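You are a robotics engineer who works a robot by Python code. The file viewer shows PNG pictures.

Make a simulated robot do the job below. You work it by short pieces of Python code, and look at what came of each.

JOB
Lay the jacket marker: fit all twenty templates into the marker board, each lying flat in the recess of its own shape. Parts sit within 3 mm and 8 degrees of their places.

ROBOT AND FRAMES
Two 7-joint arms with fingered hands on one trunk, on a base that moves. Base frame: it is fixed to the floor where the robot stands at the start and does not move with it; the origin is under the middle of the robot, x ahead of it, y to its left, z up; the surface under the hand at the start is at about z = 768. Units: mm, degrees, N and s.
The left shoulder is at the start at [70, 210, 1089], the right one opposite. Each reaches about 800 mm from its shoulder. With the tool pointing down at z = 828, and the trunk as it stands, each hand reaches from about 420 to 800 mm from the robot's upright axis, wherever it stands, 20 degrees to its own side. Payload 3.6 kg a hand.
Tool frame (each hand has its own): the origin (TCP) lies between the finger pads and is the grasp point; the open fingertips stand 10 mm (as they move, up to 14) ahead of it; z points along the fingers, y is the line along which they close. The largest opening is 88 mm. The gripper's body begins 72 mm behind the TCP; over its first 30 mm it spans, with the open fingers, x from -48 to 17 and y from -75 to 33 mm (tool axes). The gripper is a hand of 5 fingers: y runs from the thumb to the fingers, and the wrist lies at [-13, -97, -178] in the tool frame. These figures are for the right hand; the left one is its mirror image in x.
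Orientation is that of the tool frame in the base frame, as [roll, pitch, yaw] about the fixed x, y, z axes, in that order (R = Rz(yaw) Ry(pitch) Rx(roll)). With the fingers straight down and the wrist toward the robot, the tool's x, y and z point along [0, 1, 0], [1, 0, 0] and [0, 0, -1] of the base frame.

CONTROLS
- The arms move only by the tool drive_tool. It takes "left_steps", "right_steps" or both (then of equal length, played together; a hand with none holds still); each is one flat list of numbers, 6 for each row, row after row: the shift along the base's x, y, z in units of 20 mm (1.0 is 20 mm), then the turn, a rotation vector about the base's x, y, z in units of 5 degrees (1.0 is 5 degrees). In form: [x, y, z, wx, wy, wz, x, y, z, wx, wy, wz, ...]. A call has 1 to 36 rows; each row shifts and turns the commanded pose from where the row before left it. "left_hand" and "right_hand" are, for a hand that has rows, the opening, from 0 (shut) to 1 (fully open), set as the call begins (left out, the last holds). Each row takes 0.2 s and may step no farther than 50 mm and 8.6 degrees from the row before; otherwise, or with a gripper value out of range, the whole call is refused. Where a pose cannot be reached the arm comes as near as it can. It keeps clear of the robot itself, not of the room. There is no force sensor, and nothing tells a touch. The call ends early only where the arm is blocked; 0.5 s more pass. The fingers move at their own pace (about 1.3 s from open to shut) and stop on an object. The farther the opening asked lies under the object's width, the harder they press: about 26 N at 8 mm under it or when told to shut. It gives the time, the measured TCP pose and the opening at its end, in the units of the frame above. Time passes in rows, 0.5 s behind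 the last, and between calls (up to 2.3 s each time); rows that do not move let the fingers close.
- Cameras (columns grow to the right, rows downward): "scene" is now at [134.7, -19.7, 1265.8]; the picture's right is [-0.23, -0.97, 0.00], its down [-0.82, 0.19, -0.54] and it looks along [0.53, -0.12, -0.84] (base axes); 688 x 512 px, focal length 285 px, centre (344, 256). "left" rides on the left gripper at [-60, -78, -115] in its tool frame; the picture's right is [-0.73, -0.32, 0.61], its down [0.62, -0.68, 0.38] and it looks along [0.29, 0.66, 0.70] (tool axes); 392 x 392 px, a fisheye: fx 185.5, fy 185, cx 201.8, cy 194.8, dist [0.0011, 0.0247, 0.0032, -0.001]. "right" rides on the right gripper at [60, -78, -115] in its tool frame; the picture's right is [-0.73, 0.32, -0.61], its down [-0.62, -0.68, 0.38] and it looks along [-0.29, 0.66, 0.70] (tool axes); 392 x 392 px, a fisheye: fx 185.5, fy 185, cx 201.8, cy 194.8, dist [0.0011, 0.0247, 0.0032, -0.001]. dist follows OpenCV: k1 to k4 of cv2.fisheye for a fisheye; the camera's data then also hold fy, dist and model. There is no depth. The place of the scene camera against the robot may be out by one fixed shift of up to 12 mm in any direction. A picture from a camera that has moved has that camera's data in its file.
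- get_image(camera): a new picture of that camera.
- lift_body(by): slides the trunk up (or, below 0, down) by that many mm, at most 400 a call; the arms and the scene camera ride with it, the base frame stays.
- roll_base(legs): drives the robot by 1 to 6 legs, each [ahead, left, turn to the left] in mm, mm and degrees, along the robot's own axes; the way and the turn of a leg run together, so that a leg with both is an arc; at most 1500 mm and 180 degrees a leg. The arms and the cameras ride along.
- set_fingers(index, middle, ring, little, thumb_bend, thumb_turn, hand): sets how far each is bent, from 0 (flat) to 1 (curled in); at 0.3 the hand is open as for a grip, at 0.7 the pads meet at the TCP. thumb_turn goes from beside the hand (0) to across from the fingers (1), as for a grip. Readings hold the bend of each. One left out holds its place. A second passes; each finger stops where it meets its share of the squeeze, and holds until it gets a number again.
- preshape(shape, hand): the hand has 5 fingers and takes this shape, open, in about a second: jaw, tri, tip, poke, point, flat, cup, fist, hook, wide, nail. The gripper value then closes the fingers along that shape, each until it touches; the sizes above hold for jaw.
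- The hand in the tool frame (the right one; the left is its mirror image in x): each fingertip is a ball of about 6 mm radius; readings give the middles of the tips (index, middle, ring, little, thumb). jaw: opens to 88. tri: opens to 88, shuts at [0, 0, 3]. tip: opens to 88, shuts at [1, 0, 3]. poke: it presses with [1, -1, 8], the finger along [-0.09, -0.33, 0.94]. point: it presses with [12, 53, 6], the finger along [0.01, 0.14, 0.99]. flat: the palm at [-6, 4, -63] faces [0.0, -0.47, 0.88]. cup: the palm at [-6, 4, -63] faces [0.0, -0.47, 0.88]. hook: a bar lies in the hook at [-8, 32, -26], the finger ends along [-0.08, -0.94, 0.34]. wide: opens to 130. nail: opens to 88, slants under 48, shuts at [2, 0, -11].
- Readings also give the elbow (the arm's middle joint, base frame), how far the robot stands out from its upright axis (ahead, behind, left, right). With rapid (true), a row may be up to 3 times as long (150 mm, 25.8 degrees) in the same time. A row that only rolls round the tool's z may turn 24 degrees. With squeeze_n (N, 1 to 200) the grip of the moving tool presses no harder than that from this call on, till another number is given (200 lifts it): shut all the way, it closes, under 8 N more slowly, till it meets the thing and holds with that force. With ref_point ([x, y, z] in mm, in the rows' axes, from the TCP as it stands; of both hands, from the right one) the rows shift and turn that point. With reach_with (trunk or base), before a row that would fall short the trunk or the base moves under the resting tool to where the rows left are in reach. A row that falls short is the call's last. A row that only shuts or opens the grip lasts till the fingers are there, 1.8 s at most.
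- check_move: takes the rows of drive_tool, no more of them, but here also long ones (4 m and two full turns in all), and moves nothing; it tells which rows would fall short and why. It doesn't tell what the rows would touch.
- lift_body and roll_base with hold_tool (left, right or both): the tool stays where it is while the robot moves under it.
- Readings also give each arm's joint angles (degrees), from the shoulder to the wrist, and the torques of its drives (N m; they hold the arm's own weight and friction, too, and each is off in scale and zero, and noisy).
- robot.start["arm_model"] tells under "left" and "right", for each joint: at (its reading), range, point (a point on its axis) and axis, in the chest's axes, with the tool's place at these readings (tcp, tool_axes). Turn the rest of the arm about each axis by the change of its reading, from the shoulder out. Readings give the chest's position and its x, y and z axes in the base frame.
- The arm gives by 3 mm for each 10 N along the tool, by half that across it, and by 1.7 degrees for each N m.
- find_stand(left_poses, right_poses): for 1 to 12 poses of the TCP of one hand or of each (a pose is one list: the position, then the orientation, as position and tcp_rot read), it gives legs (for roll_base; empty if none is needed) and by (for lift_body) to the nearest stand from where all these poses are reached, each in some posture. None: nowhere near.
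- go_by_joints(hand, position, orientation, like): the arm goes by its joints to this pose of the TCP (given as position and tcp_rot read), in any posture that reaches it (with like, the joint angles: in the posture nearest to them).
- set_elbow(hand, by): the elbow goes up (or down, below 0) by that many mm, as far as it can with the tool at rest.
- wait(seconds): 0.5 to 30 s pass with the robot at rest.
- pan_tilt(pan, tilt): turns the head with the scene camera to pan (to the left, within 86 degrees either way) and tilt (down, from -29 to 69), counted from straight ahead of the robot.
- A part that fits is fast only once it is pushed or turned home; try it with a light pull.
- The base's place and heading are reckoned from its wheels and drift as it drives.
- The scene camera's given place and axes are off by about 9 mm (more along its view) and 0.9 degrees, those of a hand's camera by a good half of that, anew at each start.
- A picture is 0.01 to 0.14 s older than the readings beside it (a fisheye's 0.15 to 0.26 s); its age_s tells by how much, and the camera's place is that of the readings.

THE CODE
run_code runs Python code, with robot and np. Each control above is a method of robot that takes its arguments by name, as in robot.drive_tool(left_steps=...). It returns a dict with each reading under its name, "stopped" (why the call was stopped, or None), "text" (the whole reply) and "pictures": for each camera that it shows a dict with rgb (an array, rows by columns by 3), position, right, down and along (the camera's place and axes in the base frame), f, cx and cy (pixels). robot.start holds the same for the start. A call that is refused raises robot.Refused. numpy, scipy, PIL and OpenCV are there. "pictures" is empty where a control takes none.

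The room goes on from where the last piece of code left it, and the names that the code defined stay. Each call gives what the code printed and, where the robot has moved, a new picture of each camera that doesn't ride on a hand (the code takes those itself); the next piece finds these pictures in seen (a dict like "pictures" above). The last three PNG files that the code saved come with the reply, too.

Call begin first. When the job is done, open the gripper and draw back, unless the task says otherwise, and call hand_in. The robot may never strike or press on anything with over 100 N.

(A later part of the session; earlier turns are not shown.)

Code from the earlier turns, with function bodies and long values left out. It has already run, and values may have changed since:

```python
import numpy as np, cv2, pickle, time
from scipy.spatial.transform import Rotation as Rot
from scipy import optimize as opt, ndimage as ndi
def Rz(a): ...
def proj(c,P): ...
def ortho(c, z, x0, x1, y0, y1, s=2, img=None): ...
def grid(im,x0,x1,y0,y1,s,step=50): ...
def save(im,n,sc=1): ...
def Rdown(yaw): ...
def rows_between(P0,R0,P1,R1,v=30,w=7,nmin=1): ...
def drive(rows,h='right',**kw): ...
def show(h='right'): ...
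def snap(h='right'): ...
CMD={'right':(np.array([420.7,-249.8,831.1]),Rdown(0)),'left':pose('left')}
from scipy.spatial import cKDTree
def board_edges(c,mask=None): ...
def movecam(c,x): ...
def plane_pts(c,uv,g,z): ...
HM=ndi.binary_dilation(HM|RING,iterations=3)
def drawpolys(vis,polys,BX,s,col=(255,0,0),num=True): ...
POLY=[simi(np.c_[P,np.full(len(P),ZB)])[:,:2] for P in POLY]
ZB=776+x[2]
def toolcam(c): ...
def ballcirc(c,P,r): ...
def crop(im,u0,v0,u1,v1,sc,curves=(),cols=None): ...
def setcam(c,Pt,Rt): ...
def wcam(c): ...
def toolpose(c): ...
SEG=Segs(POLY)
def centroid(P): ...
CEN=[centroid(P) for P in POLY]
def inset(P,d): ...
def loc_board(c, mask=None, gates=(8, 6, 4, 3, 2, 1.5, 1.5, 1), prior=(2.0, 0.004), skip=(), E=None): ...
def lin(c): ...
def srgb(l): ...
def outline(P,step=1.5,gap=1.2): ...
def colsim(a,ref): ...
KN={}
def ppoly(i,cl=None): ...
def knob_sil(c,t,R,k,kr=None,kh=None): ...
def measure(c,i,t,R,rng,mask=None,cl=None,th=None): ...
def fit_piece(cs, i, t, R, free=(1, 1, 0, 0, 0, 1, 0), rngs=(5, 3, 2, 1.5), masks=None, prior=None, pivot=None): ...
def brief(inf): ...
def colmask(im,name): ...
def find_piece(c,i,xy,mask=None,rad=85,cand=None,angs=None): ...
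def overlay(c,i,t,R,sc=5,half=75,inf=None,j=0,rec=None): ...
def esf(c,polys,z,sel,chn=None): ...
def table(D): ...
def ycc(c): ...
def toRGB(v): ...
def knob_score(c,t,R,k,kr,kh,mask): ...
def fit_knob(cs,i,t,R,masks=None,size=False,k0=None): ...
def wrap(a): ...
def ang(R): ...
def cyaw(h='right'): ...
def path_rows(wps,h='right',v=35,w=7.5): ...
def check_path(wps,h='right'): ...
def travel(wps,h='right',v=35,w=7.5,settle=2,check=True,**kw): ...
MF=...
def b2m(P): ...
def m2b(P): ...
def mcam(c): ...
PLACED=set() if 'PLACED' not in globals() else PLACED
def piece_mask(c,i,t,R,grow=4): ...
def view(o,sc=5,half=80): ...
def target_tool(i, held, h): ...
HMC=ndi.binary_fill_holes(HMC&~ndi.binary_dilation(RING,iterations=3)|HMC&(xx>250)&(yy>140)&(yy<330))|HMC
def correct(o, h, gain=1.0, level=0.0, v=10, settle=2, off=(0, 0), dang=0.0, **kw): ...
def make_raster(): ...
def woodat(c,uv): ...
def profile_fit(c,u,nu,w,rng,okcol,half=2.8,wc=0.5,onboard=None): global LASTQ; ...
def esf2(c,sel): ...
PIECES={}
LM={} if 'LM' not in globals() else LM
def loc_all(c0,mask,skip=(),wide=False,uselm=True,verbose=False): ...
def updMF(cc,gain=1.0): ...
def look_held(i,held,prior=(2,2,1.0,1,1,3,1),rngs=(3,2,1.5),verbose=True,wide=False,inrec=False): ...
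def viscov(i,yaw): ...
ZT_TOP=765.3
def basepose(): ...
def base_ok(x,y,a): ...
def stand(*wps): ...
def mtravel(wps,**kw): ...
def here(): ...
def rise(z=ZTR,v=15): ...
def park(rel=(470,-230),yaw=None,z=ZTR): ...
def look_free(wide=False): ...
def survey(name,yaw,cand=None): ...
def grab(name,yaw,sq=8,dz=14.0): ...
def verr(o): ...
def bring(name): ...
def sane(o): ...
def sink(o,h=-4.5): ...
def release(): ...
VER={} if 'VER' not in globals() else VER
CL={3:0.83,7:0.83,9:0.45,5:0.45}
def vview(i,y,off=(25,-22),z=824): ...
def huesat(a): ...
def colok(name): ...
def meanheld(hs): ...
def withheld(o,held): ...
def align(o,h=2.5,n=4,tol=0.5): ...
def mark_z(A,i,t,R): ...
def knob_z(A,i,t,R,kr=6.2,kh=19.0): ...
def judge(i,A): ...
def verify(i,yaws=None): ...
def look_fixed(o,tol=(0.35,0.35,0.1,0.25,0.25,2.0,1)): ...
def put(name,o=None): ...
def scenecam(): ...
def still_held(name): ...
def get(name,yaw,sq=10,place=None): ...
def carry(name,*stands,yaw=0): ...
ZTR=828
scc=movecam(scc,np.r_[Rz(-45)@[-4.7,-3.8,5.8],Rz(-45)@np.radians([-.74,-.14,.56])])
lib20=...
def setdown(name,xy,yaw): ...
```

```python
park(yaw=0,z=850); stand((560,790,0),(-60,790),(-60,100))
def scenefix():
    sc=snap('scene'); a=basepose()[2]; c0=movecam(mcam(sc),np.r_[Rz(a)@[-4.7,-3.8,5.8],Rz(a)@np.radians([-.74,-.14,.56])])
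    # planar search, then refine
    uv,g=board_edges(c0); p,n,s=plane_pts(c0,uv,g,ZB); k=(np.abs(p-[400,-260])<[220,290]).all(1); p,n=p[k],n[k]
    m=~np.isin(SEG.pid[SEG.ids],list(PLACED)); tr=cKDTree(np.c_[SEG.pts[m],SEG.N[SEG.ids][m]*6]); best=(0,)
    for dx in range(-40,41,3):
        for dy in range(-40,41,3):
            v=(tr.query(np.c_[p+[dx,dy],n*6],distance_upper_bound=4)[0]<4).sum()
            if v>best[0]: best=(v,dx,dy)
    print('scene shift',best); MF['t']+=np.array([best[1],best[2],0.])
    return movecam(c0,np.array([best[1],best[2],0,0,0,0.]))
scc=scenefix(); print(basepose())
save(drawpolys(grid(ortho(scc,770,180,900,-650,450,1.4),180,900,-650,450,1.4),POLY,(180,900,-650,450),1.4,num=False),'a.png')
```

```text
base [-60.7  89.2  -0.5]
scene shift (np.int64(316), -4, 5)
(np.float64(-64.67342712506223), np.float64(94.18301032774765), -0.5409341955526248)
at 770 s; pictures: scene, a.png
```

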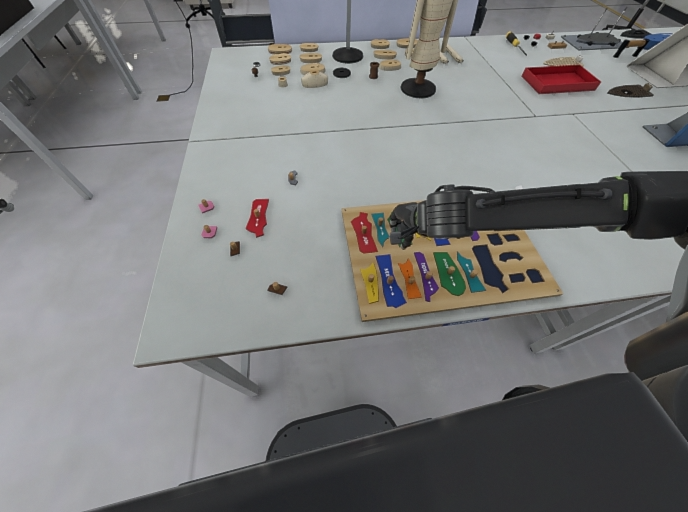

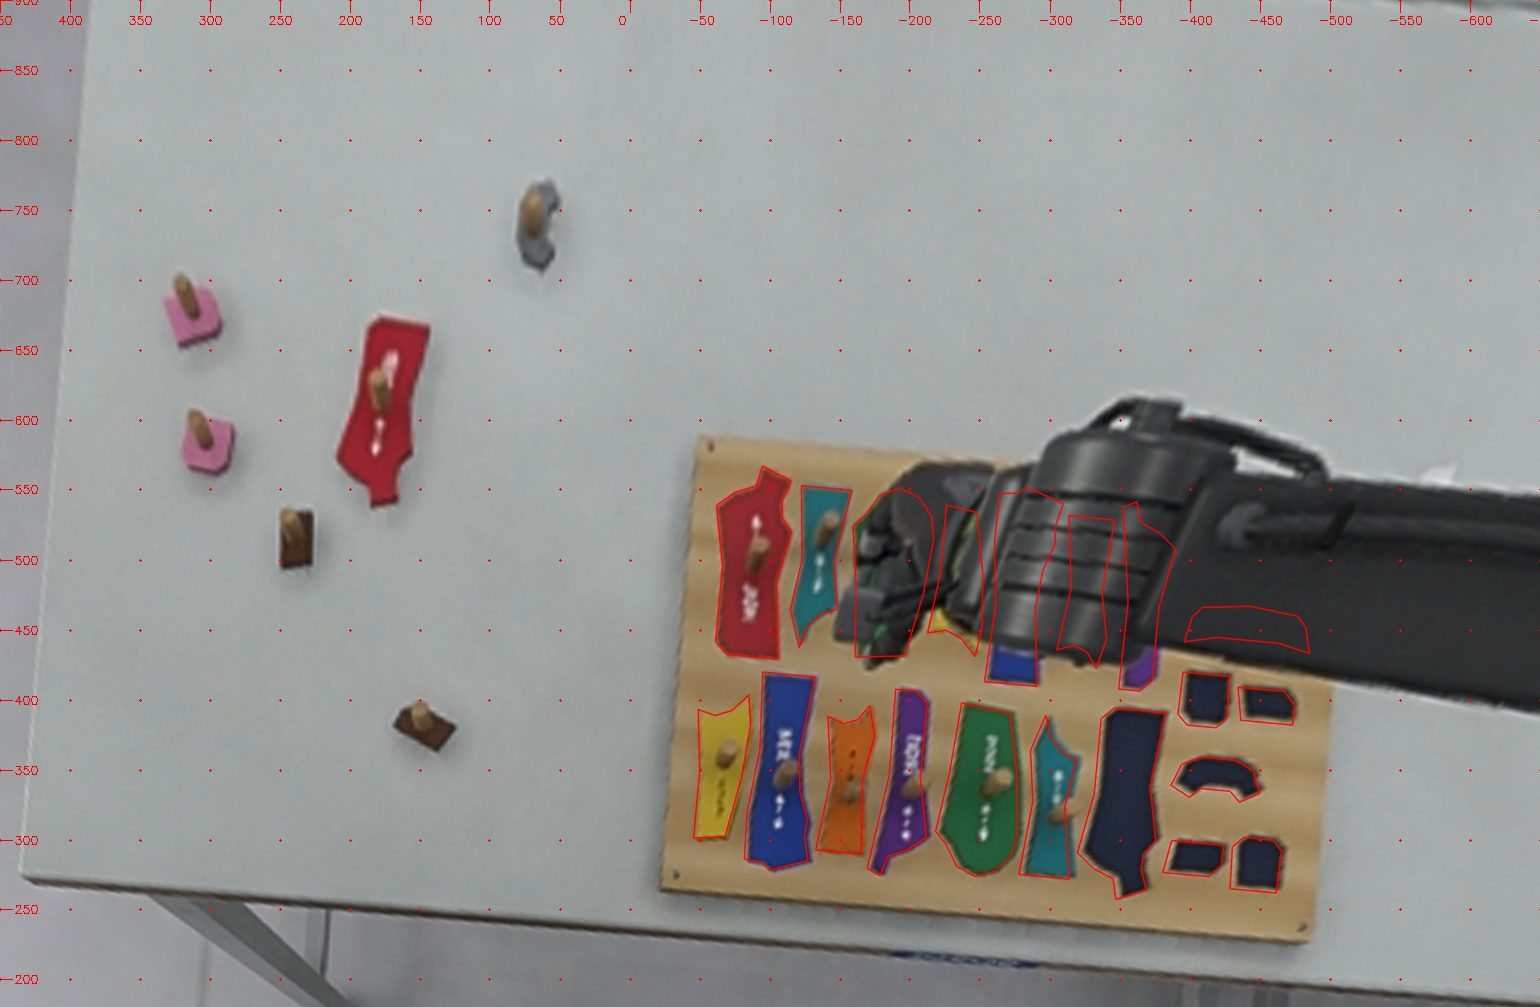

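```python
stand((-60,-100))
def refix(yaw=60):
    mtravel([([370,-370,ZTR+10],yaw)])
    for k in range(2):
        cc,bi,good=look_free(wide=True); print(bi,good)
    if not good and bi['n']>500 and bi['sd']<0.4: updMF(cc)
refix()
park(yaw=40); stand((150,0,20))
get('redA',80,place=85,sq=9)
carry('redA',(-130,-150,0),yaw=65); put('redA')
```

```text
base [-57.2 -99.3  -0.7]
{'n': 1209, 'nrec': 826, 'sd': 0.2, 'x': array([-0.3 ,  4.86,  1.38,  0.  , -0.14, -0.88])} True
{'n': 1365, 'nrec': 827, 'sd': 0.21, 'x': array([-0.36,  0.67,  1.04, -0.06, -0.11, -0.29])} True
base [153.   -4.5  20.2]
board 0 9 False [0. 0. 0. 0. 0. 0.]
redA [(13, 1.0, 191, 0.16, array([624.75, 175.24, 765.61]), -4.7)]
cl 0.42
knob [0.52 0.92]
pre 157 158 0.12 [624.16 175.83 765.49] -4.7 knob [1.41 2.35] cl 0.54
held 148 148 0.25 tilt [-1.97  1.73] knob [ 0.07  2.29 11.74] rel -83.4 w 4.3
grip 147 148 0.15 knob [-0.1   1.68 11.72] rel -82.7 tilt [-1.06  1.88] w 5.0 [0.68, 0.7, 1.0, 1.0, 0.66, 1.0]
base [-135.1 -144.7   -0.1]
grip 112 149 0.34 knob [ 0.27  1.54 11.71] rel -84.6 tilt [-0.1   1.73] w 4.2 [0.68, 0.7, 1.0, 1.0, 0.66, 1.0]
place at [ 330.67 -352.08  797.76] 82.70864208851076
t797.9 brd 931/0.21 tool-cmd [-0.29  1.64  0.56] | pc 112/149 0.27 dxy [0.66 1.29] bot 39.75 ang -1.71 tilt [-0.53  1.19] knob [-0.06  1.08 11.65] rel -84.3
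t799.0 brd 1152/0.22 tool-cmd [-0.34  0.64  0.18] | pc 141/149 0.24 dxy [-0.45  1.71] bot 8.51 ang 0.60 tilt [-0.18  0.48] knob [ 0.1   0.99 11.54] rel -84.2
t799.6 brd 1111/0.23 tool-cmd [-0.37  0.86 -0.56] | pc 142/149 0.23 dxy [0.02 0.51] bot 6.68 ang 0.02 tilt [-0.27  0.92] knob [ 0.11  1.02 11.47] rel -84.3
t800.3 brd 1107/0.22 tool-cmd [-0.    0.61  0.12] | pc 143/149 0.27 dxy [-0.21 -0.2 ] bot 3.19 ang 0.00 tilt [-0.31  1.08] knob [ 0.05  1.27 11.44] rel -84.3
vertex error 0.35
t801.6 brd 1094/0.22 tool-cmd [-0.85 -0.13  1.47] | pc 131/148 0.22 dxy [0.18 0.16] bot -2.47 ang -0.18 tilt [0.29 1.34] knob [ 0.04  1.81 10.95] rel -84.5
VERIFY 13: brd 1101/0.31 fit 560/585 0.22 dxy [-0.03 -0.41] ang -0.12 top by knob 3.56 by marks 2.57 (0.93) ends -1.0..1.1 tilt [0.61 1.45] cl 0.9 dknob [-1.3  -1.86] SEATED
at 813 s; pictures: scene, a.png, b.png, c.png
```

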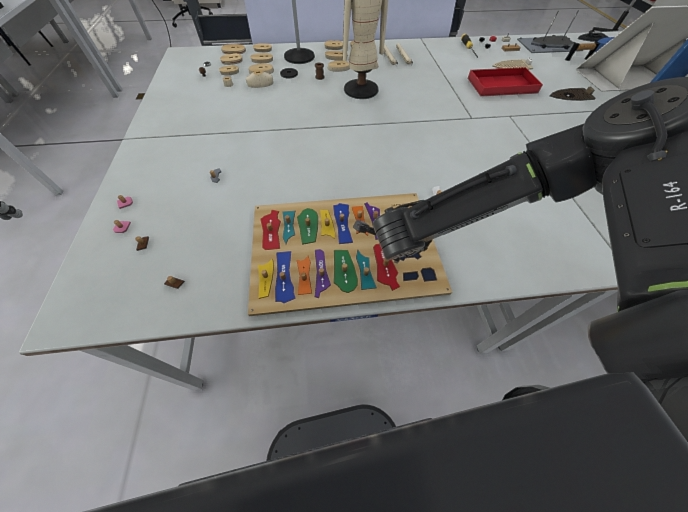

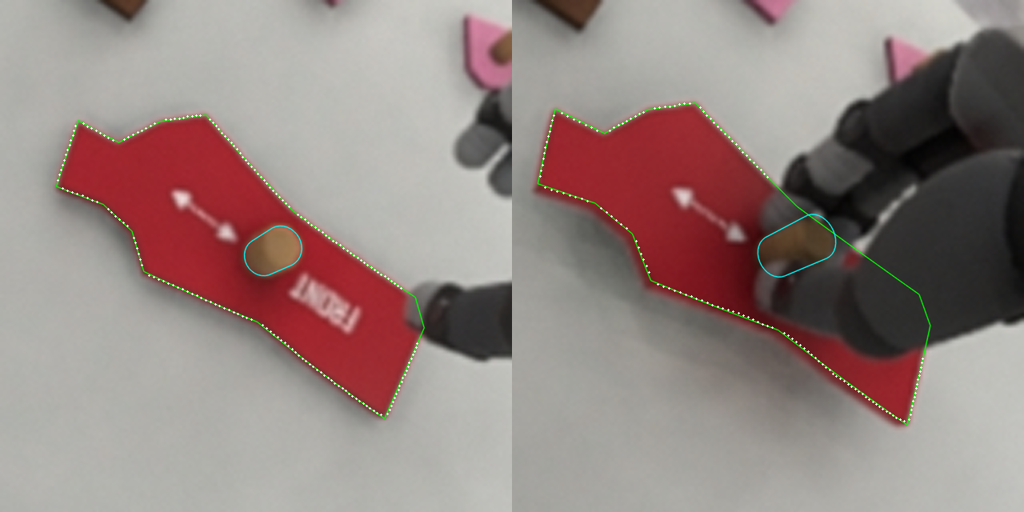

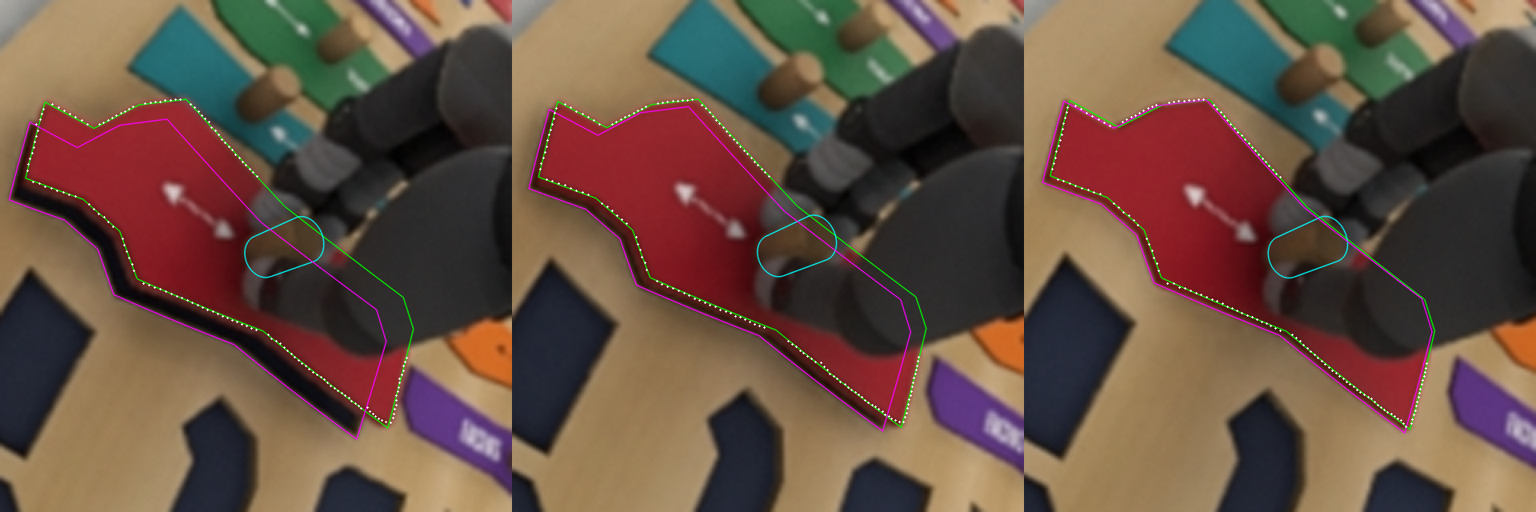

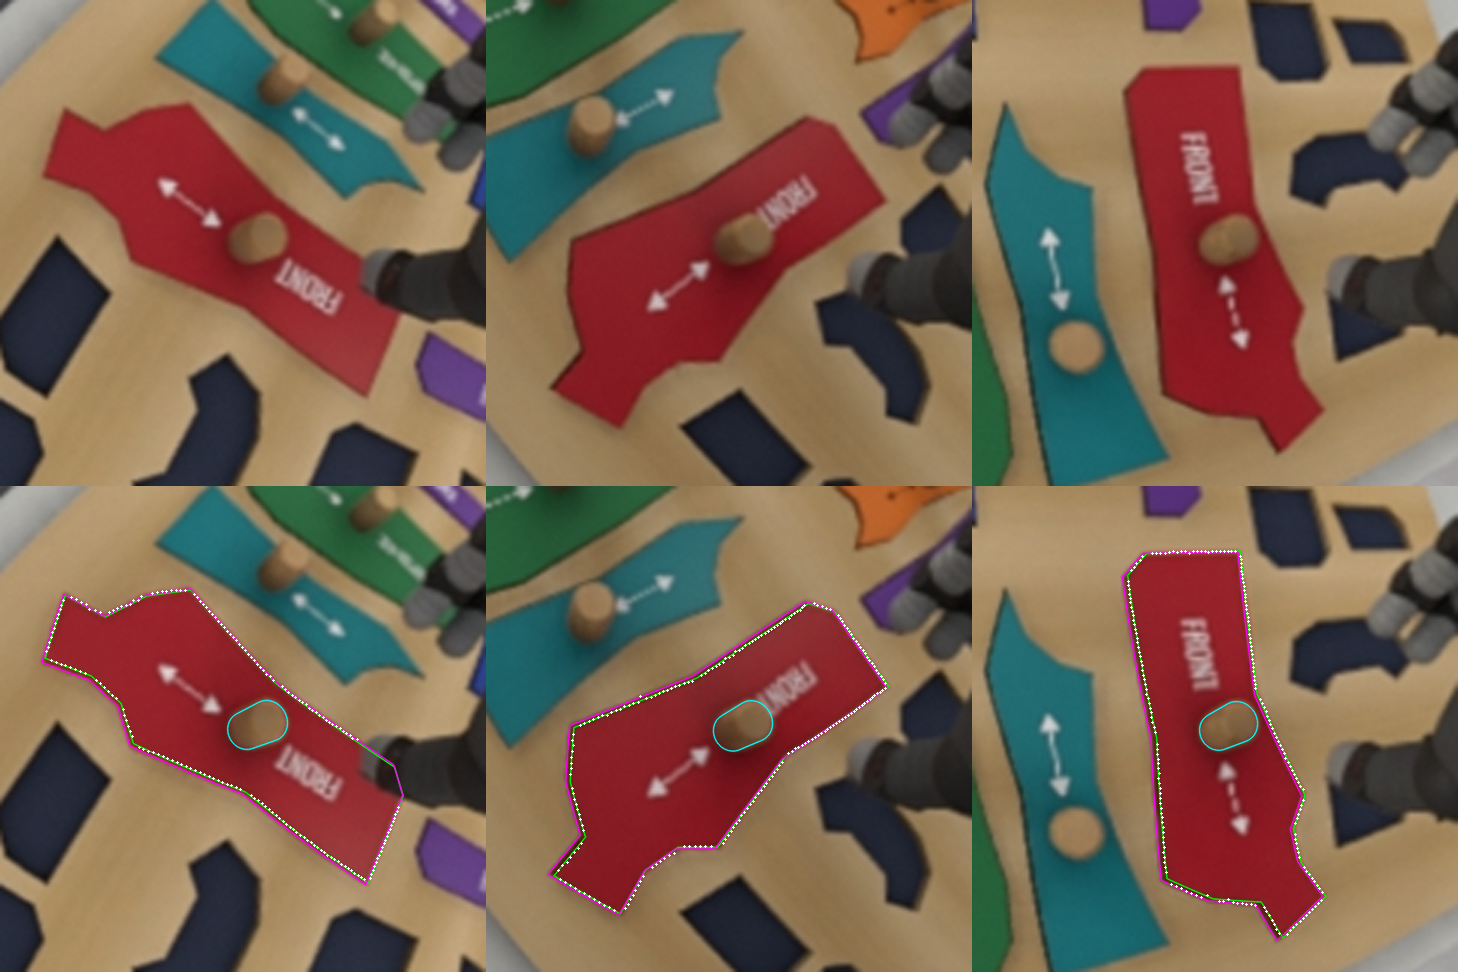

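```python
print(sorted(PLACED)); show()
park(yaw=0); stand((-60,420))
im1=survey('brownA',20); im2=survey('brownB',20)
save(np.hstack([im1,im2]),'a.png')
```

```text
[0, 1, 2, 3, 4, 5, 6, 7, 8, 9, 10, 11, 12, 13]
right [ 340.  -384.9  823.9] [-179.9, -0.1, 40.6] w 33.0 q [94.4, 40.4, -132.7, 116.7, 45.5, -80.7, 142.2] chest [-117.9, -154.3, 1184.6] base [-122.8, -152.9, 0.9] t 813.2
base [-62.5 421.2   0.7]
board 0 9 False [0. 0. 0. 0. 0. 0.]
brownA [(16, 1.0, 68, 0.09, array([523.91, 246.81, 765.32]), 94.0), (18, 0.6, 68, 0.15, array([524.03, 247.12, 765.31]), 93.8)]
cl 0.34
knob [ 0.53 -0.73]
board 54 0.24 False [ 0.69 -2.63  3.23 -0.25 -0.06  0.01]
brownB [(18, 0.9, 68, 0.12, array([386.94, 157.04, 765.32]), 155.3), (16, 0.64, 58, 0.23, array([387.99, 158.89, 765.3 ]), -24.5)]
cl 0.31
knob [-0.56 -0.71]
at 824 s; pictures: scene, a.png
```

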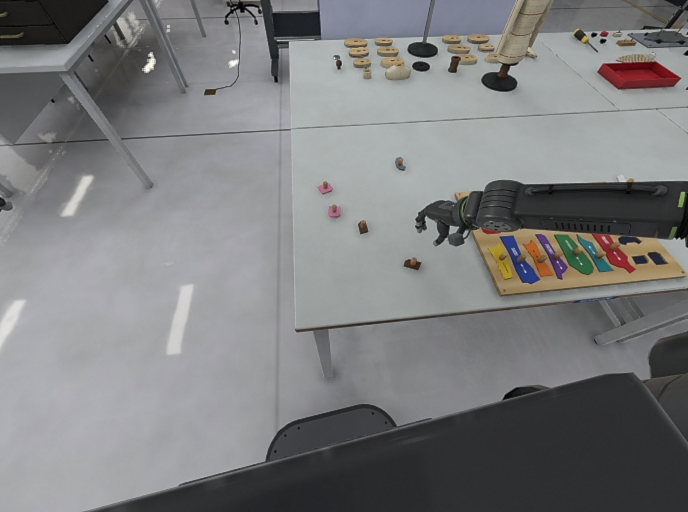

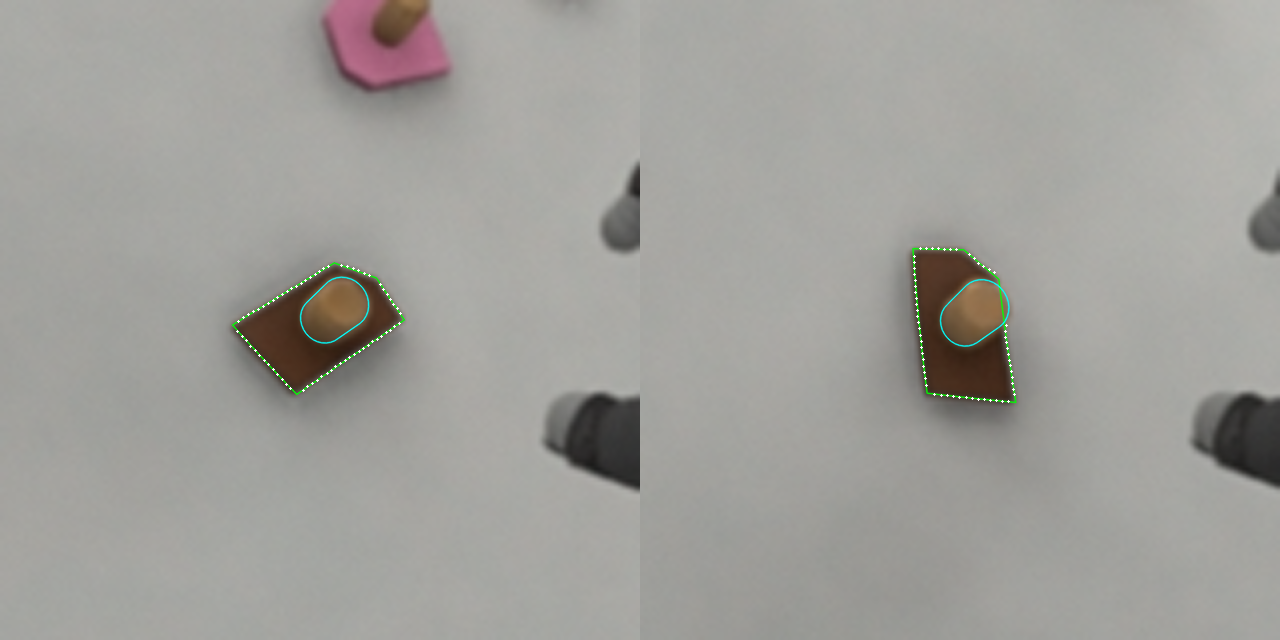

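```python
park(yaw=70); stand((10,420))
get('brownA',115,place=22,sq=8)
carry('brownA',(-90,-220,0),yaw=22)
o=bring('brownA'); save(view(o,8,50),'b.png')
```

```text
base [ 13.4 418.7   0.6]
board 0 9 False [0. 0. 0. 0. 0. 0.]
brownA [(16, 1.0, 57, 0.08, array([524.44, 246.86, 765.31]), 93.8), (18, 0.56, 57, 0.2, array([526.6 , 246.77, 765.3 ]), -86.5)]
cl 0.37
knob [ 0.71 -0.42]
pre 43 44 0.07 [523.87 247.19 765.3 ] 93.4 knob [ 0.7  -0.36] cl 0.4
held 21 24 0.09 tilt [0.13 0.  ] knob [-0.93  2.8  11.91] rel -23.8 w 6.4
grip 23 28 0.16 knob [-1.12  2.11 11.93] rel -25.5 tilt [ 0.34 -0.11] w 5.3 [0.68, 0.69, 1.0, 1.0, 0.67, 1.0]
base [ -95.7 -224.2    0.2]
grip 16 30 0.22 knob [-0.91  1.6  11.92] rel -23.8 tilt [0.45 0.13] w 5.0 [0.68, 0.68, 1.0, 1.0, 0.67, 1.0]
place at [ 394.11 -454.06  798.  ] 25.49071705886073
t847.9 brd 1252/0.23 tool-cmd [ 0.23 -0.87 -0.29] | pc 24/28 0.08 dxy [4.07 1.67] bot 38.63 ang 0.73 tilt [ 0.54 -0.14] knob [-1.08  2.22 11.92] rel -24.6
t849.0 brd 1514/0.22 tool-cmd [ 0.48 -0.65  0.08] | pc 24/30 0.24 dxy [-0.78 -0.52] bot 8.27 ang 0.48 tilt [ 0.63 -0.08] knob [-0.25  1.59 11.94] rel -24.4
at 849 s; pictures: scene, a.png, b.png
```

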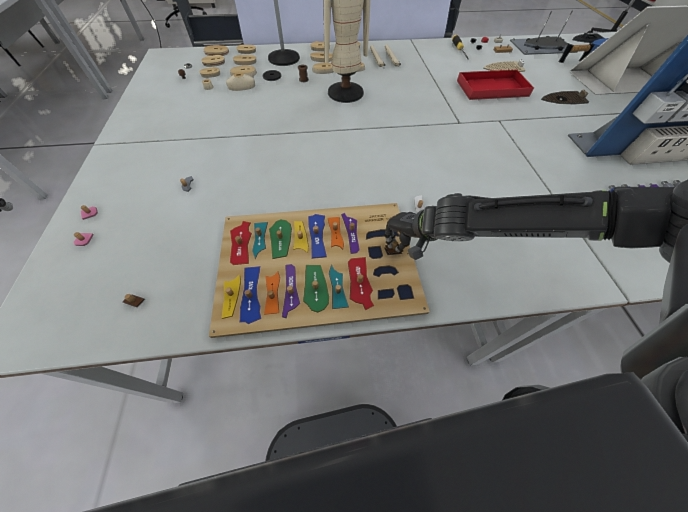

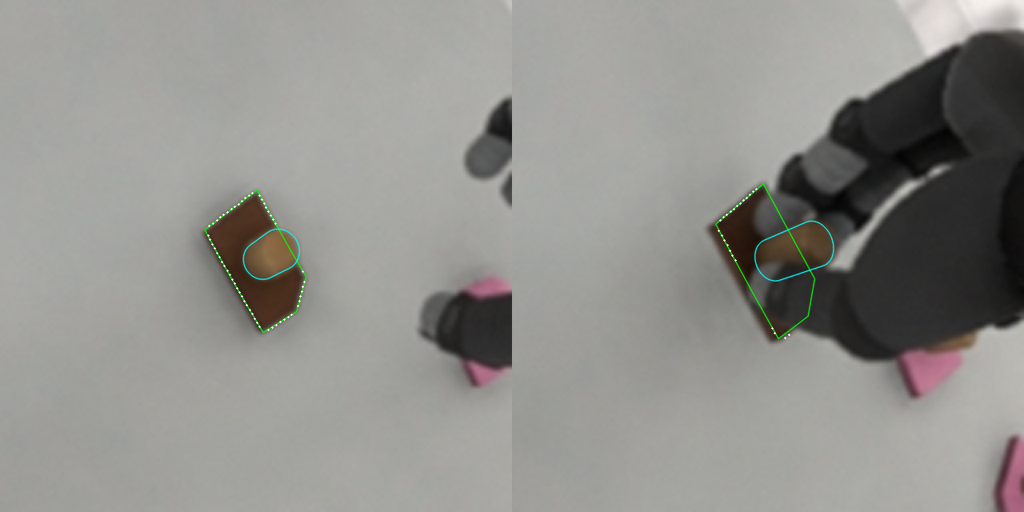

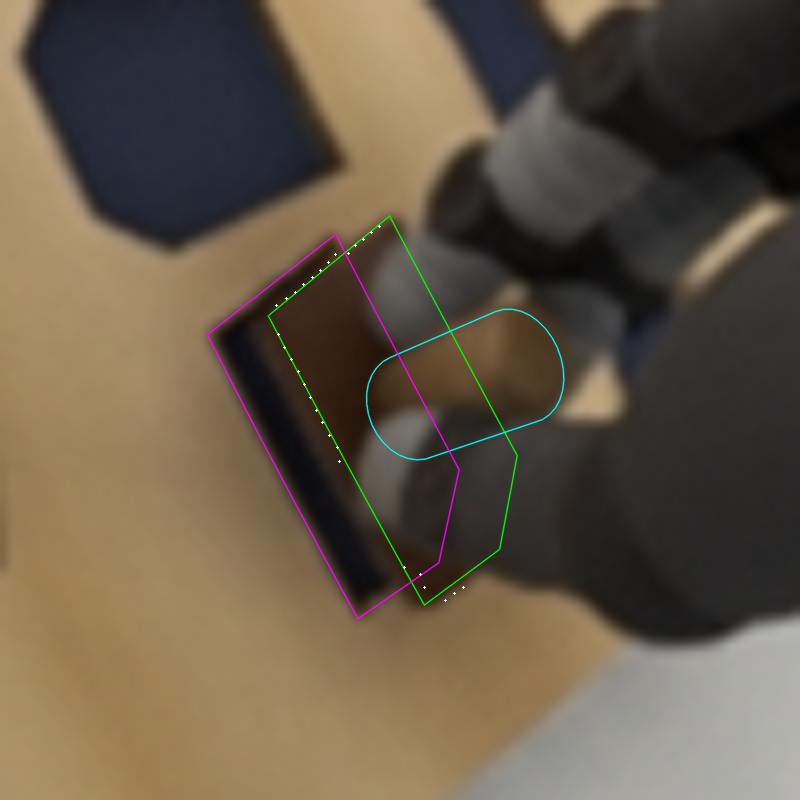

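```python
lib21=r'''
def look_cam(i,held):
    o=look_held(i,held,prior=(.02,.02,.02,.02,.02,.05,1),rngs=(2,))
    if o['bi']['n']<150 or o['bi']['sd']>0.42: save(view(o),'err.png'); raise RuntimeError('board not found')
    return withheld(o,held)
def wiggle(r=0.8,a=2.5,n=8):
    P,R=CMD['right']; rows=[]; P0,R0=P,R
    for k in range(n+1):
        ph=2*np.pi*k/n; P1=P+r*np.array([np.cos(ph),np.sin(ph),0]); R1=Rz(a*np.sin(2*ph))@R
        rows+=rows_between(P0,R0,P1,R1); P0,R0=P1,R1
    rows+=rows_between(P0,R0,P,R)+[[0]*6]*2; drive(rows)
def put_small(name,o,held,wig=True):
    i=o['i']; o=withheld(o,held)
    for k in range(4):
        correct(o,2.2,gain=0.9 if k<1 else 0.7); o=look_cam(i,held)
        if verr(o)<0.45: break
    im1=view(o,6,45); correct(o,-4.2,gain=0.5,v=2.0)
    if wig: wiggle()
    o=look_cam(i,held); u=proj(o['c'],o['t']).astype(int)
    save(np.hstack([im1,view(o,6,45),crop(o['c']['rgb'],u[0]-45,u[1]-45,u[0]+45,u[1]+45,6)]),'b.png'); globals()['o']=o
    release(); ok,im=verify(i); save(im,'c.png'); return ok
def heldwith(i,held,knob):
    return (held[0]+np.r_[np.array(knob)-(held[0]+held[1]@np.r_[KN[i],0])[:2],0],held[1])
'''
open('lib21.py','w').write(lib21); exec(lib21)
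put_small('brownA',o,heldwith(16,o['held'],(-0.85,2.0)))
```

```text
t849.8 brd 1484/0.23 tool-cmd [ 0.98 -0.9  -0.64] | pc 5/29 0.57 dxy [-0.06 -1.37] bot 1.32 ang -0.01 tilt [ 0.62 -0.14] knob [-0.85  2.   11.94] rel -24.4
t850.8 brd 1480/0.23 tool-cmd [ 0.34 -1.11 -1.58] | pc 3/29 0.46 dxy [ 0.39 -0.29] bot 1.13 ang -0.02 tilt [ 0.65 -0.11] knob [-0.85  2.   11.94] rel -24.4
t851.4 brd 1492/0.22 tool-cmd [-0.11 -0.32 -1.65] | pc 18/29 0.22 dxy [-0.55  0.78] bot 1.94 ang -0.02 tilt [ 0.64 -0.11] knob [-0.85  2.   11.94] rel -24.4
t852.1 brd 1492/0.23 tool-cmd [-0.25 -0.29 -1.31] | pc 23/29 0.42 dxy [0.14 0.99] bot 2.34 ang -0.04 tilt [ 0.66 -0.1 ] knob [-0.85  2.   11.94] rel -24.4
t856.3 brd 1478/0.22 tool-cmd [ 0.37 -0.48 -0.8 ] | pc 17/29 0.54 dxy [ 0.86 -0.08] bot -3.63 ang -0.09 tilt [ 0.63 -0.23] knob [-0.85  2.   11.94] rel -24.4
VERIFY 16: brd 831/0.26 fit 170/175 0.2 dxy [ 0.15 -0.24] ang -0.16 top by knob 3.90 by marks 0.00 (0.00) ends -2.0..1.8 tilt [ 0.25 -5.76] cl 0.52 dknob [-0.46  1.9 ] NOT SEATED
at 869 s; pictures: scene, b.png, c.png
```

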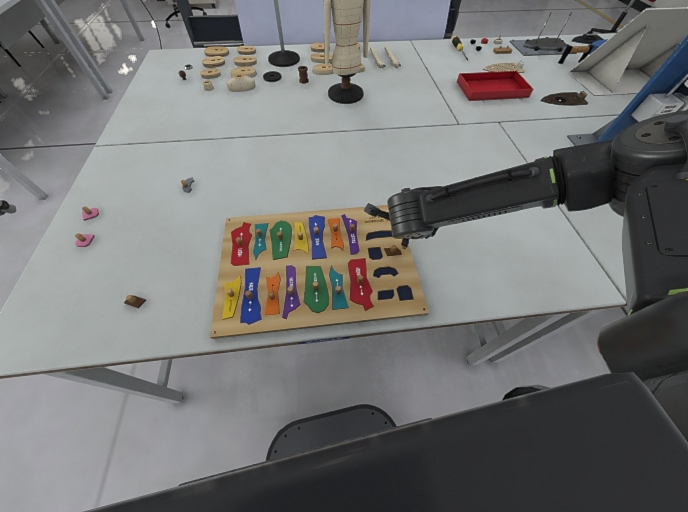

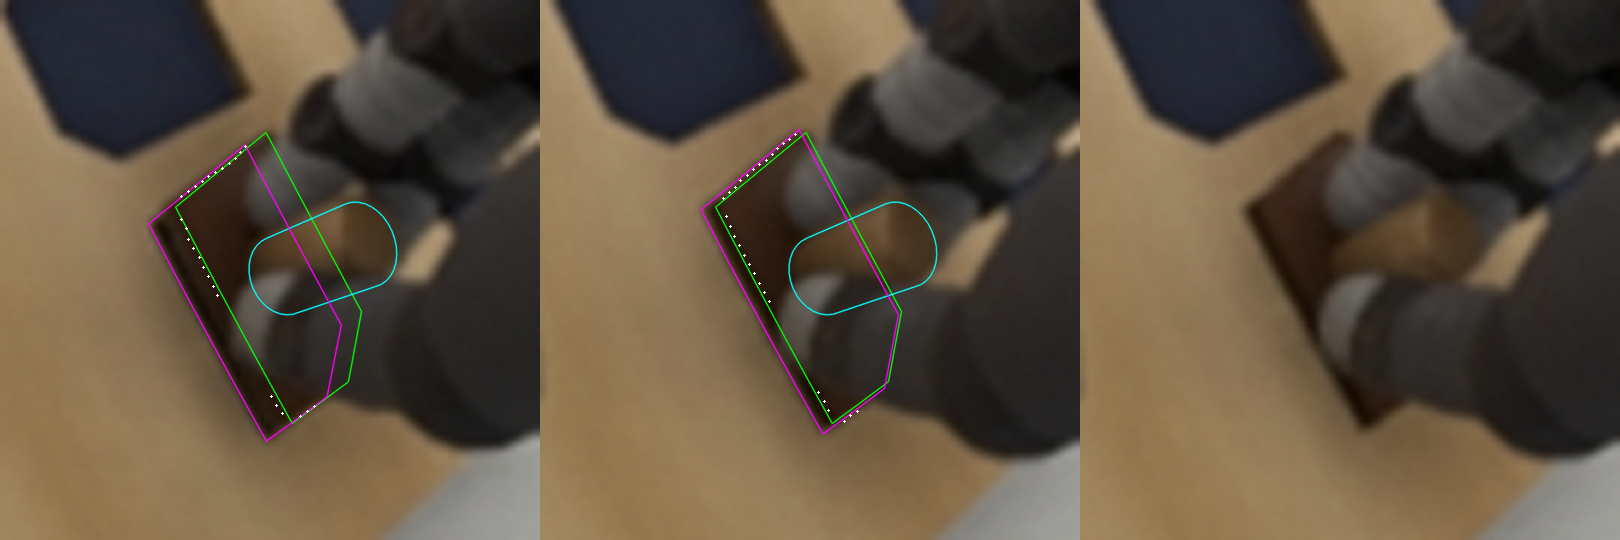

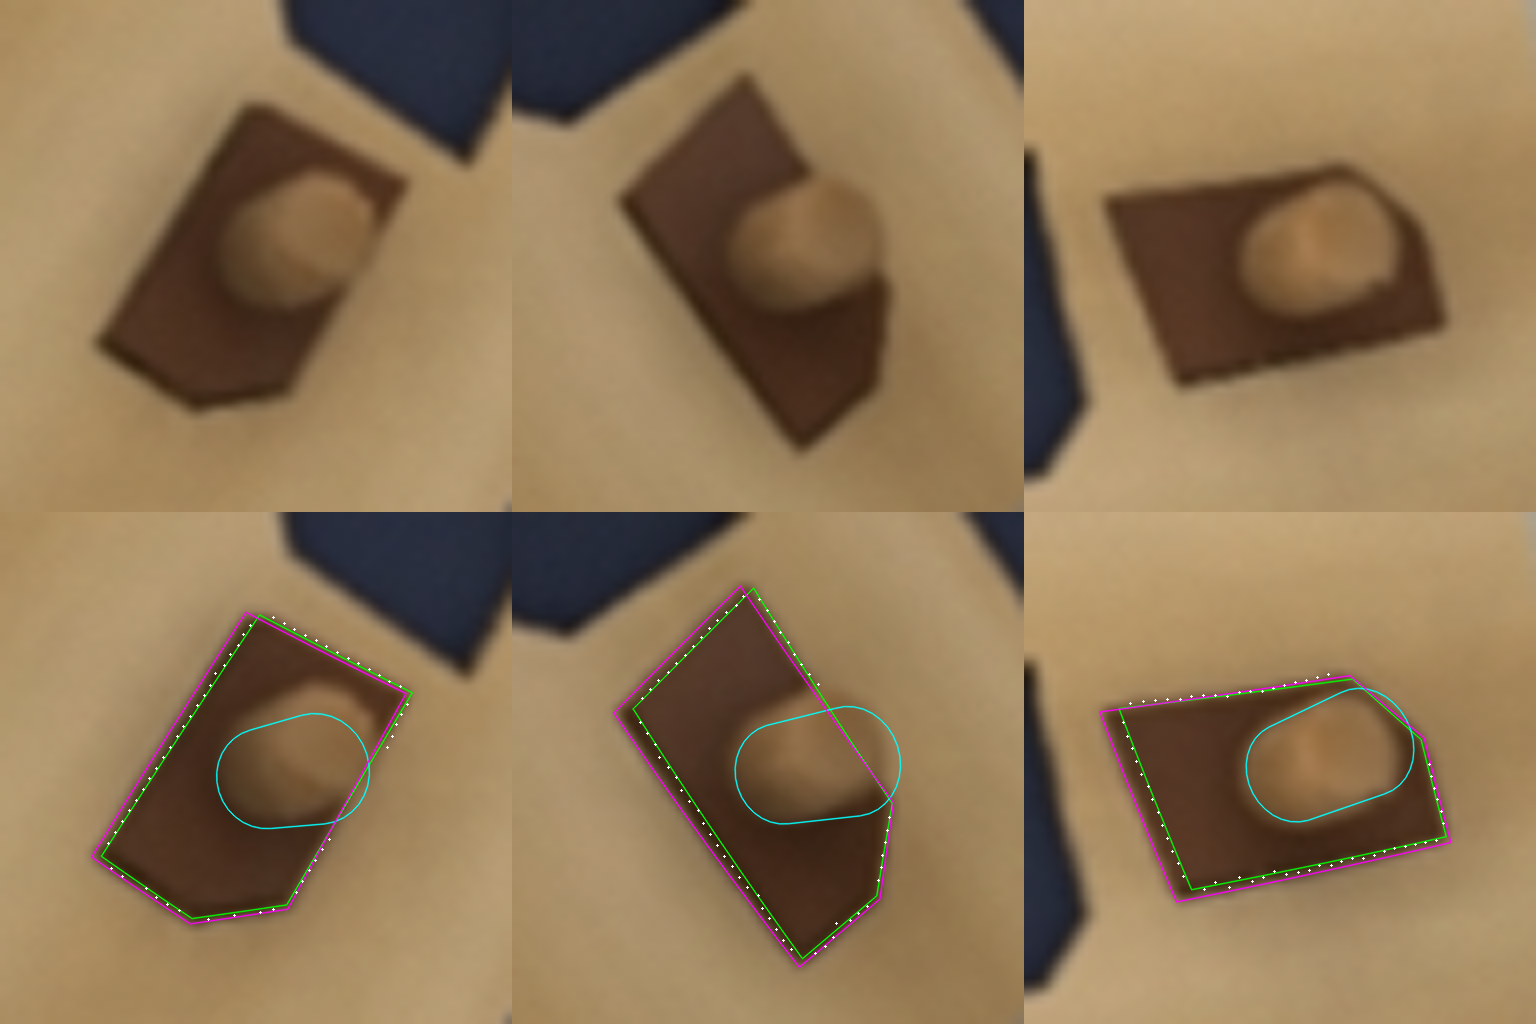

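```python
lib22=r'''
def knob_pose(A,xy,z0=None,kr=6.2,kh=19.0):
    z0=ZB+2.3 if z0 is None else z0
    def f(x):
        R=Rot.from_rotvec([-x[4],x[3],0],degrees=True).as_matrix(); t=np.r_[xy+x[:2],z0+x[2]]-R[:,2]*9
        return -sum(knob_score(c,t+[0,0,9],R,np.zeros(2),kr,kh,HM) for c in A)
    best=None
    for dz,tx,ty in((0,0,0),(1.5,0,0),(1,4,0),(1,-4,0),(1,0,4),(1,0,-4)):
        x0=np.array([0,0,dz,tx,ty],float); s=opt.minimize(f,x0,method='Nelder-Mead',options=dict(initial_simplex=np.vstack([x0,x0+np.diag([.7,.7,.7,2,2])]),xatol=.03,fatol=.03))
        if best is None or s.fun<best.fun: best=s
    return best.x
def far_fit(A,i,cl=0.75):
    # only the edges turned away from the camera: they show how far the top stands proud
    CL0=CL.get(i); CL[i]=cl; t=np.r_[CEN[i],ZB+2.5]; R=np.eye(3); x=np.zeros(6)
    for rng in(4,2,1.5):
        M=[]
        for c in A:
            m=measure(c,i,t,R,rng,HM); Xw=t+m[0]@R.T; tan=((Xw-c['position'])[:,:2]*(m[1]@R.T)[:,:2]).sum(1)/(c['position'][2]-ZB); k=tan>0.3
            M.append((m[0][k],m[2][k],m[3][k]))
        def res(x):
            t=np.r_[CEN[i],ZB+2.5]+x[:3]; R=Rot.from_rotvec(x[3:],degrees=True).as_matrix()
            return np.r_[np.concatenate([((proj(c,t+m[0]@R.T)-m[1])*m[2]).sum(1) for c,m in zip(A,M)])/0.5,x/[.7,.7,5,8,8,2]]
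        s=opt.least_squares(res,x,loss='soft_l1'); x=s.x; t=np.r_[CEN[i],ZB+2.5]+x[:3]; R=Rot.from_rotvec(x[3:],degrees=True).as_matrix()
    CL[i]=CL0; P=ppoly(i); z=(np.c_[P,P[:,0]*0]@R.T+t)[:,2]-ZB; se=np.sqrt(np.diag(np.linalg.inv(s.jac.T@s.jac)))
    print(f'far edges {i}: n {len(s.fun)-6} rms {np.std(s.fun[:-6])*.5:.2f} dxy {x[:2]} top {t[2]-ZB:.2f} ({z.min():.1f}..{z.max():.1f}) tilt {R[:2,2]*57.3} ang {x[5]:.1f} se {se}')
    return t,R
def more_views(i,yaws,off=(14,6),z=822): return [vview(i,y,off,z) for y in yaws]
'''
open('lib22.py','w').write(lib22); exec(lib22)
A16=VER[16]['A']+more_views(16,(-65,-10,60,115))
print('16',knob_pose(A16,CEN[16]+KN[16])); far_fit(A16,16)
for j in(13,6,4,5): print(j,knob_pose(VER[j]['A'],VER[j]['t'][:2]+KN[j]))
far_fit(VER[13]['A'],13); far_fit(VER[5]['A'],5)
t_=np.r_[CEN[16],ZB+2.3]; ims=[]
for c in A16[3:]:
    u=proj(c,t_).astype(int); ims+=[crop(c['rgb'],u[0]-30,u[1]-30,u[0]+30,u[1]+30,7),overlay(c,16,t_,np.eye(3),7,30,None,0,16)]
save(np.vstack([np.hstack(ims[0::2]),np.hstack(ims[1::2])]),'a.png')
```

```text
16 [-0.19  0.83  0.51 -1.07  0.29]
far edges 16: n 81 rms 0.14 dxy [0.31 0.37] top 2.69 (2.2..3.2) tilt [ 1.06 -1.23] ang -1.1 se [0.34 0.27 0.21 1.98 2.31 0.9 ]
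13 [0.11 0.29 1.28 0.5  0.82]
6 [ 0.14 -0.02  0.69 -1.54  1.34]
4 [ 0.16 -0.24  0.13 -0.79  1.89]
5 [ 0.13  0.13  1.14 -1.55  0.41]
far edges 13: n 223 rms 0.17 dxy [-0.24 -0.3 ] top 2.60 (2.0..3.3) tilt [0.3  1.16] ang -0.1 se [0.12 0.12 0.09 0.62 0.19 0.09]
far edges 5: n 144 rms 0.13 dxy [ 0.06 -0.05] top 2.73 (2.5..3.0) tilt [-0.21 -0.27] ang -0.1 se [0.15 0.13 0.14 1.19 0.26 0.13]
at 877 s; pictures: scene, a.png
```

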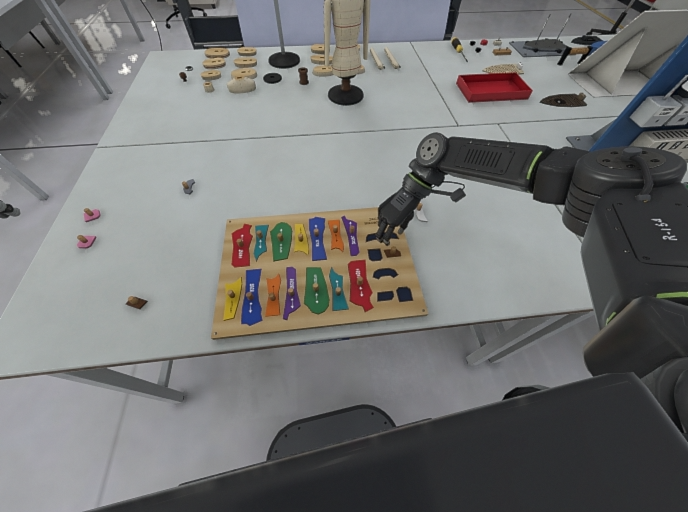

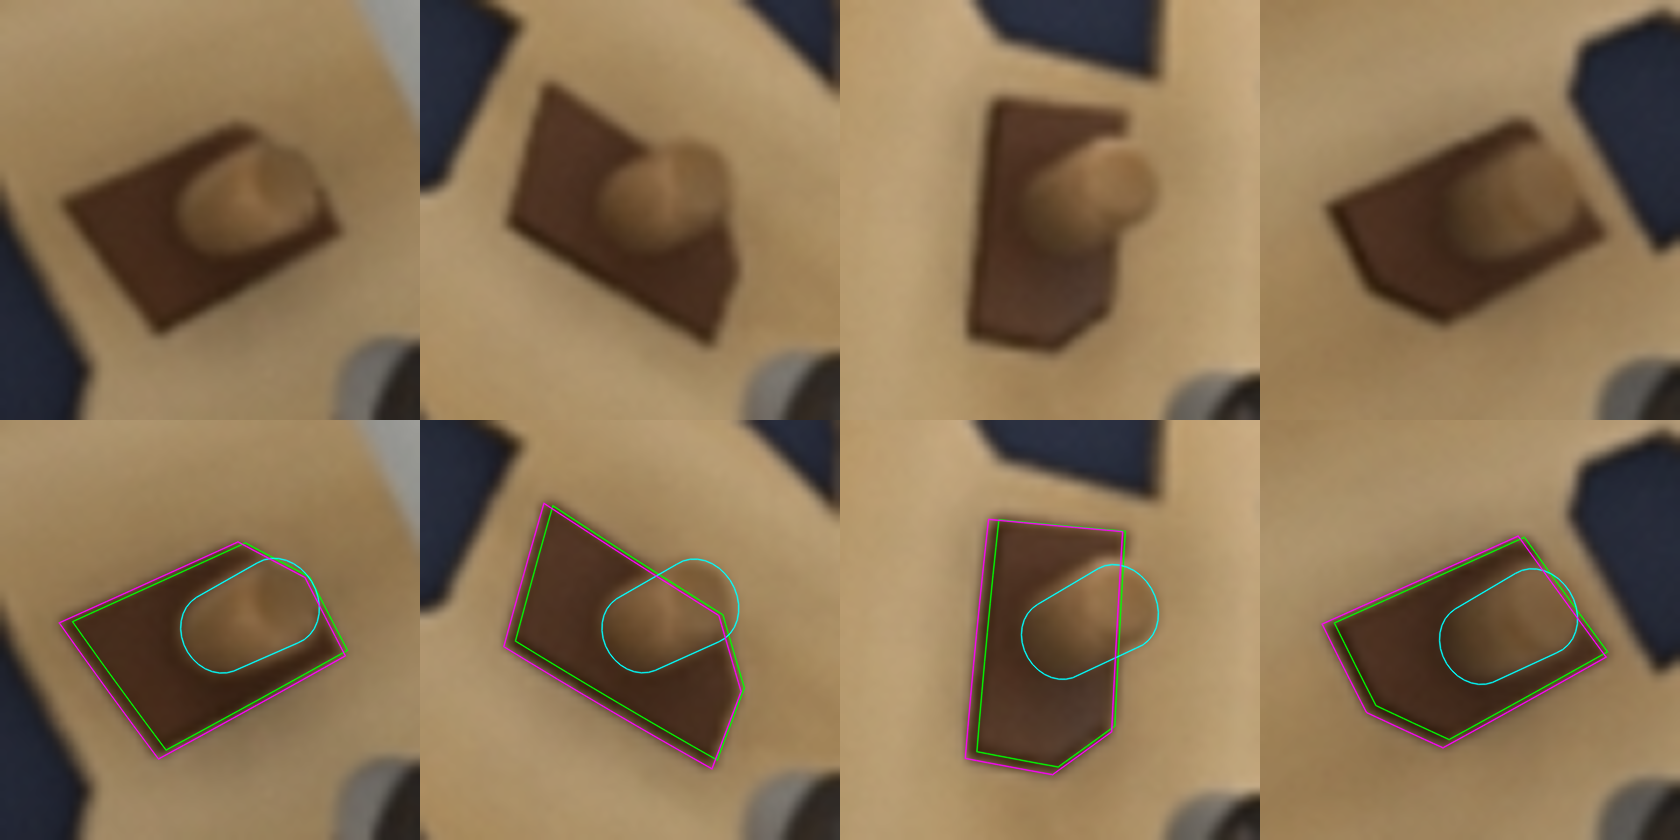

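```python
lib23=r'''
def judge_small(i,A):
    t,R=far_fit(A,i); k=knob_pose(A,t[:2]+KN[i]); P=ppoly(i); z=(np.c_[P,P[:,0]*0]@R.T+t)[:,2]-ZB
    ok=t[2]-ZB<3.25 and z.max()<4.0 and np.hypot(*k[3:])<3.2 and k[2]<1.6
    print(f'VERIFY {i}: knob dxy {k[:2]} dz {k[2]:.2f} lean {k[3:]} board',[(c['bi']['n'],c['bi']['sd']) for c in A],'SEATED' if ok else 'NOT SEATED')
    t2,R2,inf=fit_piece(A,i,np.r_[t[:2],ZB+2.3],Rz(ang(R)),free=(1,1,0,0,0,1,1),masks=HM,rngs=(2,1.5),prior=(5,5,1,1,1,5,0.3)); print('   flat fit',t2[:2]-CEN[i],round(ang(R2),1),inf['n'],inf['of'],inf['sd'],inf['cl'])
    VER[i]=dict(t=t2,R=R2,A=A)
    if ok: PLACED.add(i); LM[i]=(t2,R2); CL[i]=inf['cl']
    hf=int(np.abs(P).max()+12); sc=int(round(210/hf)); ims=[]
    for c in A[-4:]:
        u=proj(c,t2).astype(int); ims+=[crop(c['rgb'],u[0]-hf,u[1]-hf,u[0]+hf,u[1]+hf,sc),overlay(c,i,t2,R2,sc,hf,None,0,i)]
    return ok,np.vstack([np.hstack(ims[0::2]),np.hstack(ims[1::2])])
def verify_small(i):
    rise(822); ys=(-60,-10,55,110)
    return judge_small(i,more_views(i,ys if here()[1]<25 else ys[::-1]))
def clean_held(name,yaw,xy=(480,-470)):
    # look at the held piece against plain ground
    p=PIECES[name]; i=p['i']; mtravel([([xy[0],xy[1],ZTR],yaw)]); c=snap(); c0=mcam(c); c0['layers']=False; Pt,Rt=toolpose(c0); h=p['held']
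    t,R,inf=fit_piece([c0],i,Pt+Rt@h[0],Rt@h[1],free=(1,1,1,1,1,1,0),masks=HMC,prior=(1.5,1.5,0.2,0.7,0.7,6,1),rngs=(4,2,1.5),pivot=Pt)
    print('clean',inf['n'],inf['of'],inf['sd'],'knob',Rt.T@(t+R@np.r_[KN[i],0]-Pt),'rel',round(ang(Rdown(0)@Rt.T@R),1),'tilt',R[:2,2]*57.3)
    p['held']=(Rt.T@(t-Pt),Rt.T@R); im=overlay(c0,i,t,R,6,45,inf)
    if inf['n']<0.55*inf['of']: save(im,'err.png'); raise RuntimeError('grip in doubt')
    return im
def put_small(name,plain,wig=True):
    p=PIECES[name]; i=p['i']; P,a=target_tool(i,p['held'],8); im0=clean_held(name,a,plain); held=p['held']
    P,a=target_tool(i,held,8); mtravel([([P[0],P[1],ZTR],a)],settle=0); mtravel([([P[0],P[1],P[2]+12],a)],v=12,check=False)
    o=withheld(look_held(i,held,wide=True,prior=(.02,.02,.02,.02,.02,.05,1),rngs=(2,)),held)
    if o['bi']['n']<150 or o['bi']['sd']>0.42: save(view(o),'err.png'); raise RuntimeError('board not found')
    correct(o,7); o=look_held(i,held,prior=(0.5,0.5,0.1,0.3,0.3,3,1))
    if o['inf']['n']>0.75*o['inf']['of']: held=meanheld([held,o['held']])
    o=withheld(o,held)
    for k in range(3):
        correct(o,2.2,gain=0.9 if k<1 else 0.6); o=look_cam(i,held)
        if verr(o)<0.5: break
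    im1=view(o,6,45); correct(o,-4.2,gain=0.5,v=2.0)
    if wig: wiggle()
    o=look_cam(i,held); u=proj(o['c'],o['t']).astype(int)
    save(np.hstack([im0,im1,crop(o['c']['rgb'],u[0]-45,u[1]-45,u[0]+45,u[1]+45,6)]),'b.png'); globals()['o']=o
    release(); ok,im=verify_small(i); save(im,'c.png'); return ok
'''
open('lib23.py','w').write(lib23); exec(lib23)
ok,im=judge_small(16,A16)
park(yaw=60); stand((-70,340))
get('brownB',110,sq=8); setdown('brownB',(400,140),5)
get('brownB',88,place=38,sq=8)
```

```text
far edges 16: n 81 rms 0.14 dxy [0.31 0.37] top 2.69 (2.2..3.2) tilt [ 1.06 -1.23] ang -1.1 se [0.34 0.27 0.21 1.98 2.31 0.9 ]
VERIFY 16: knob dxy [-0.5   0.46] dz 0.51 lean [-1.07  0.3 ] board [(831, 0.26), (1225, 0.24), (919, 0.32), (907, 0.31), (1355, 0.27), (865, 0.23), (531, 0.21)] SEATED
   flat fit [0.23 0.39] -1.0 379 396 0.26 0.64
base [-66.9 350.7  -0.6]
board 0 9 False [0. 0. 0. 0. 0. 0.]
brownB [(18, 0.98, 65, 0.12, array([393.45, 159.95, 765.3 ]), 155.6)]
cl 0.34
knob [-0.24 -1.19]
pre 46 46 0.1 [392.98 159.19 765.27] 155.7 knob [-0.06 -1.06] cl 0.4
held 26 26 0.04 tilt [0.01 0.11] knob [ 0.49  2.62 11.97] rel 45.0 w 6.3
grip 26 26 0.15 knob [ 1.01  2.96 11.91] rel 52.0 tilt [-0.01 -0.14] w 6.6 [0.66, 0.68, 1.0, 1.0, 0.68, 1.0]
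brownB set down [402.  142.  765.3] 56.959657051272764
board 0 9 False [0. 0. 0. 0. 0. 0.]
brownB [(18, 1.0, 58, 0.13, array([402.36, 142.03, 765.33]), 53.3)]
cl 0.37
knob [ 0.26 -0.07]
pre 43 43 0.05 [402.55 142.66 765.33] 53.4 knob [ 0.46 -0.33] cl 0.39
held 26 36 0.14 tilt [-0.12  0.26] knob [ 1.42 -0.94 12.05] rel -35.1 w 0.3
at 916 s; pictures: scene, a.png
```

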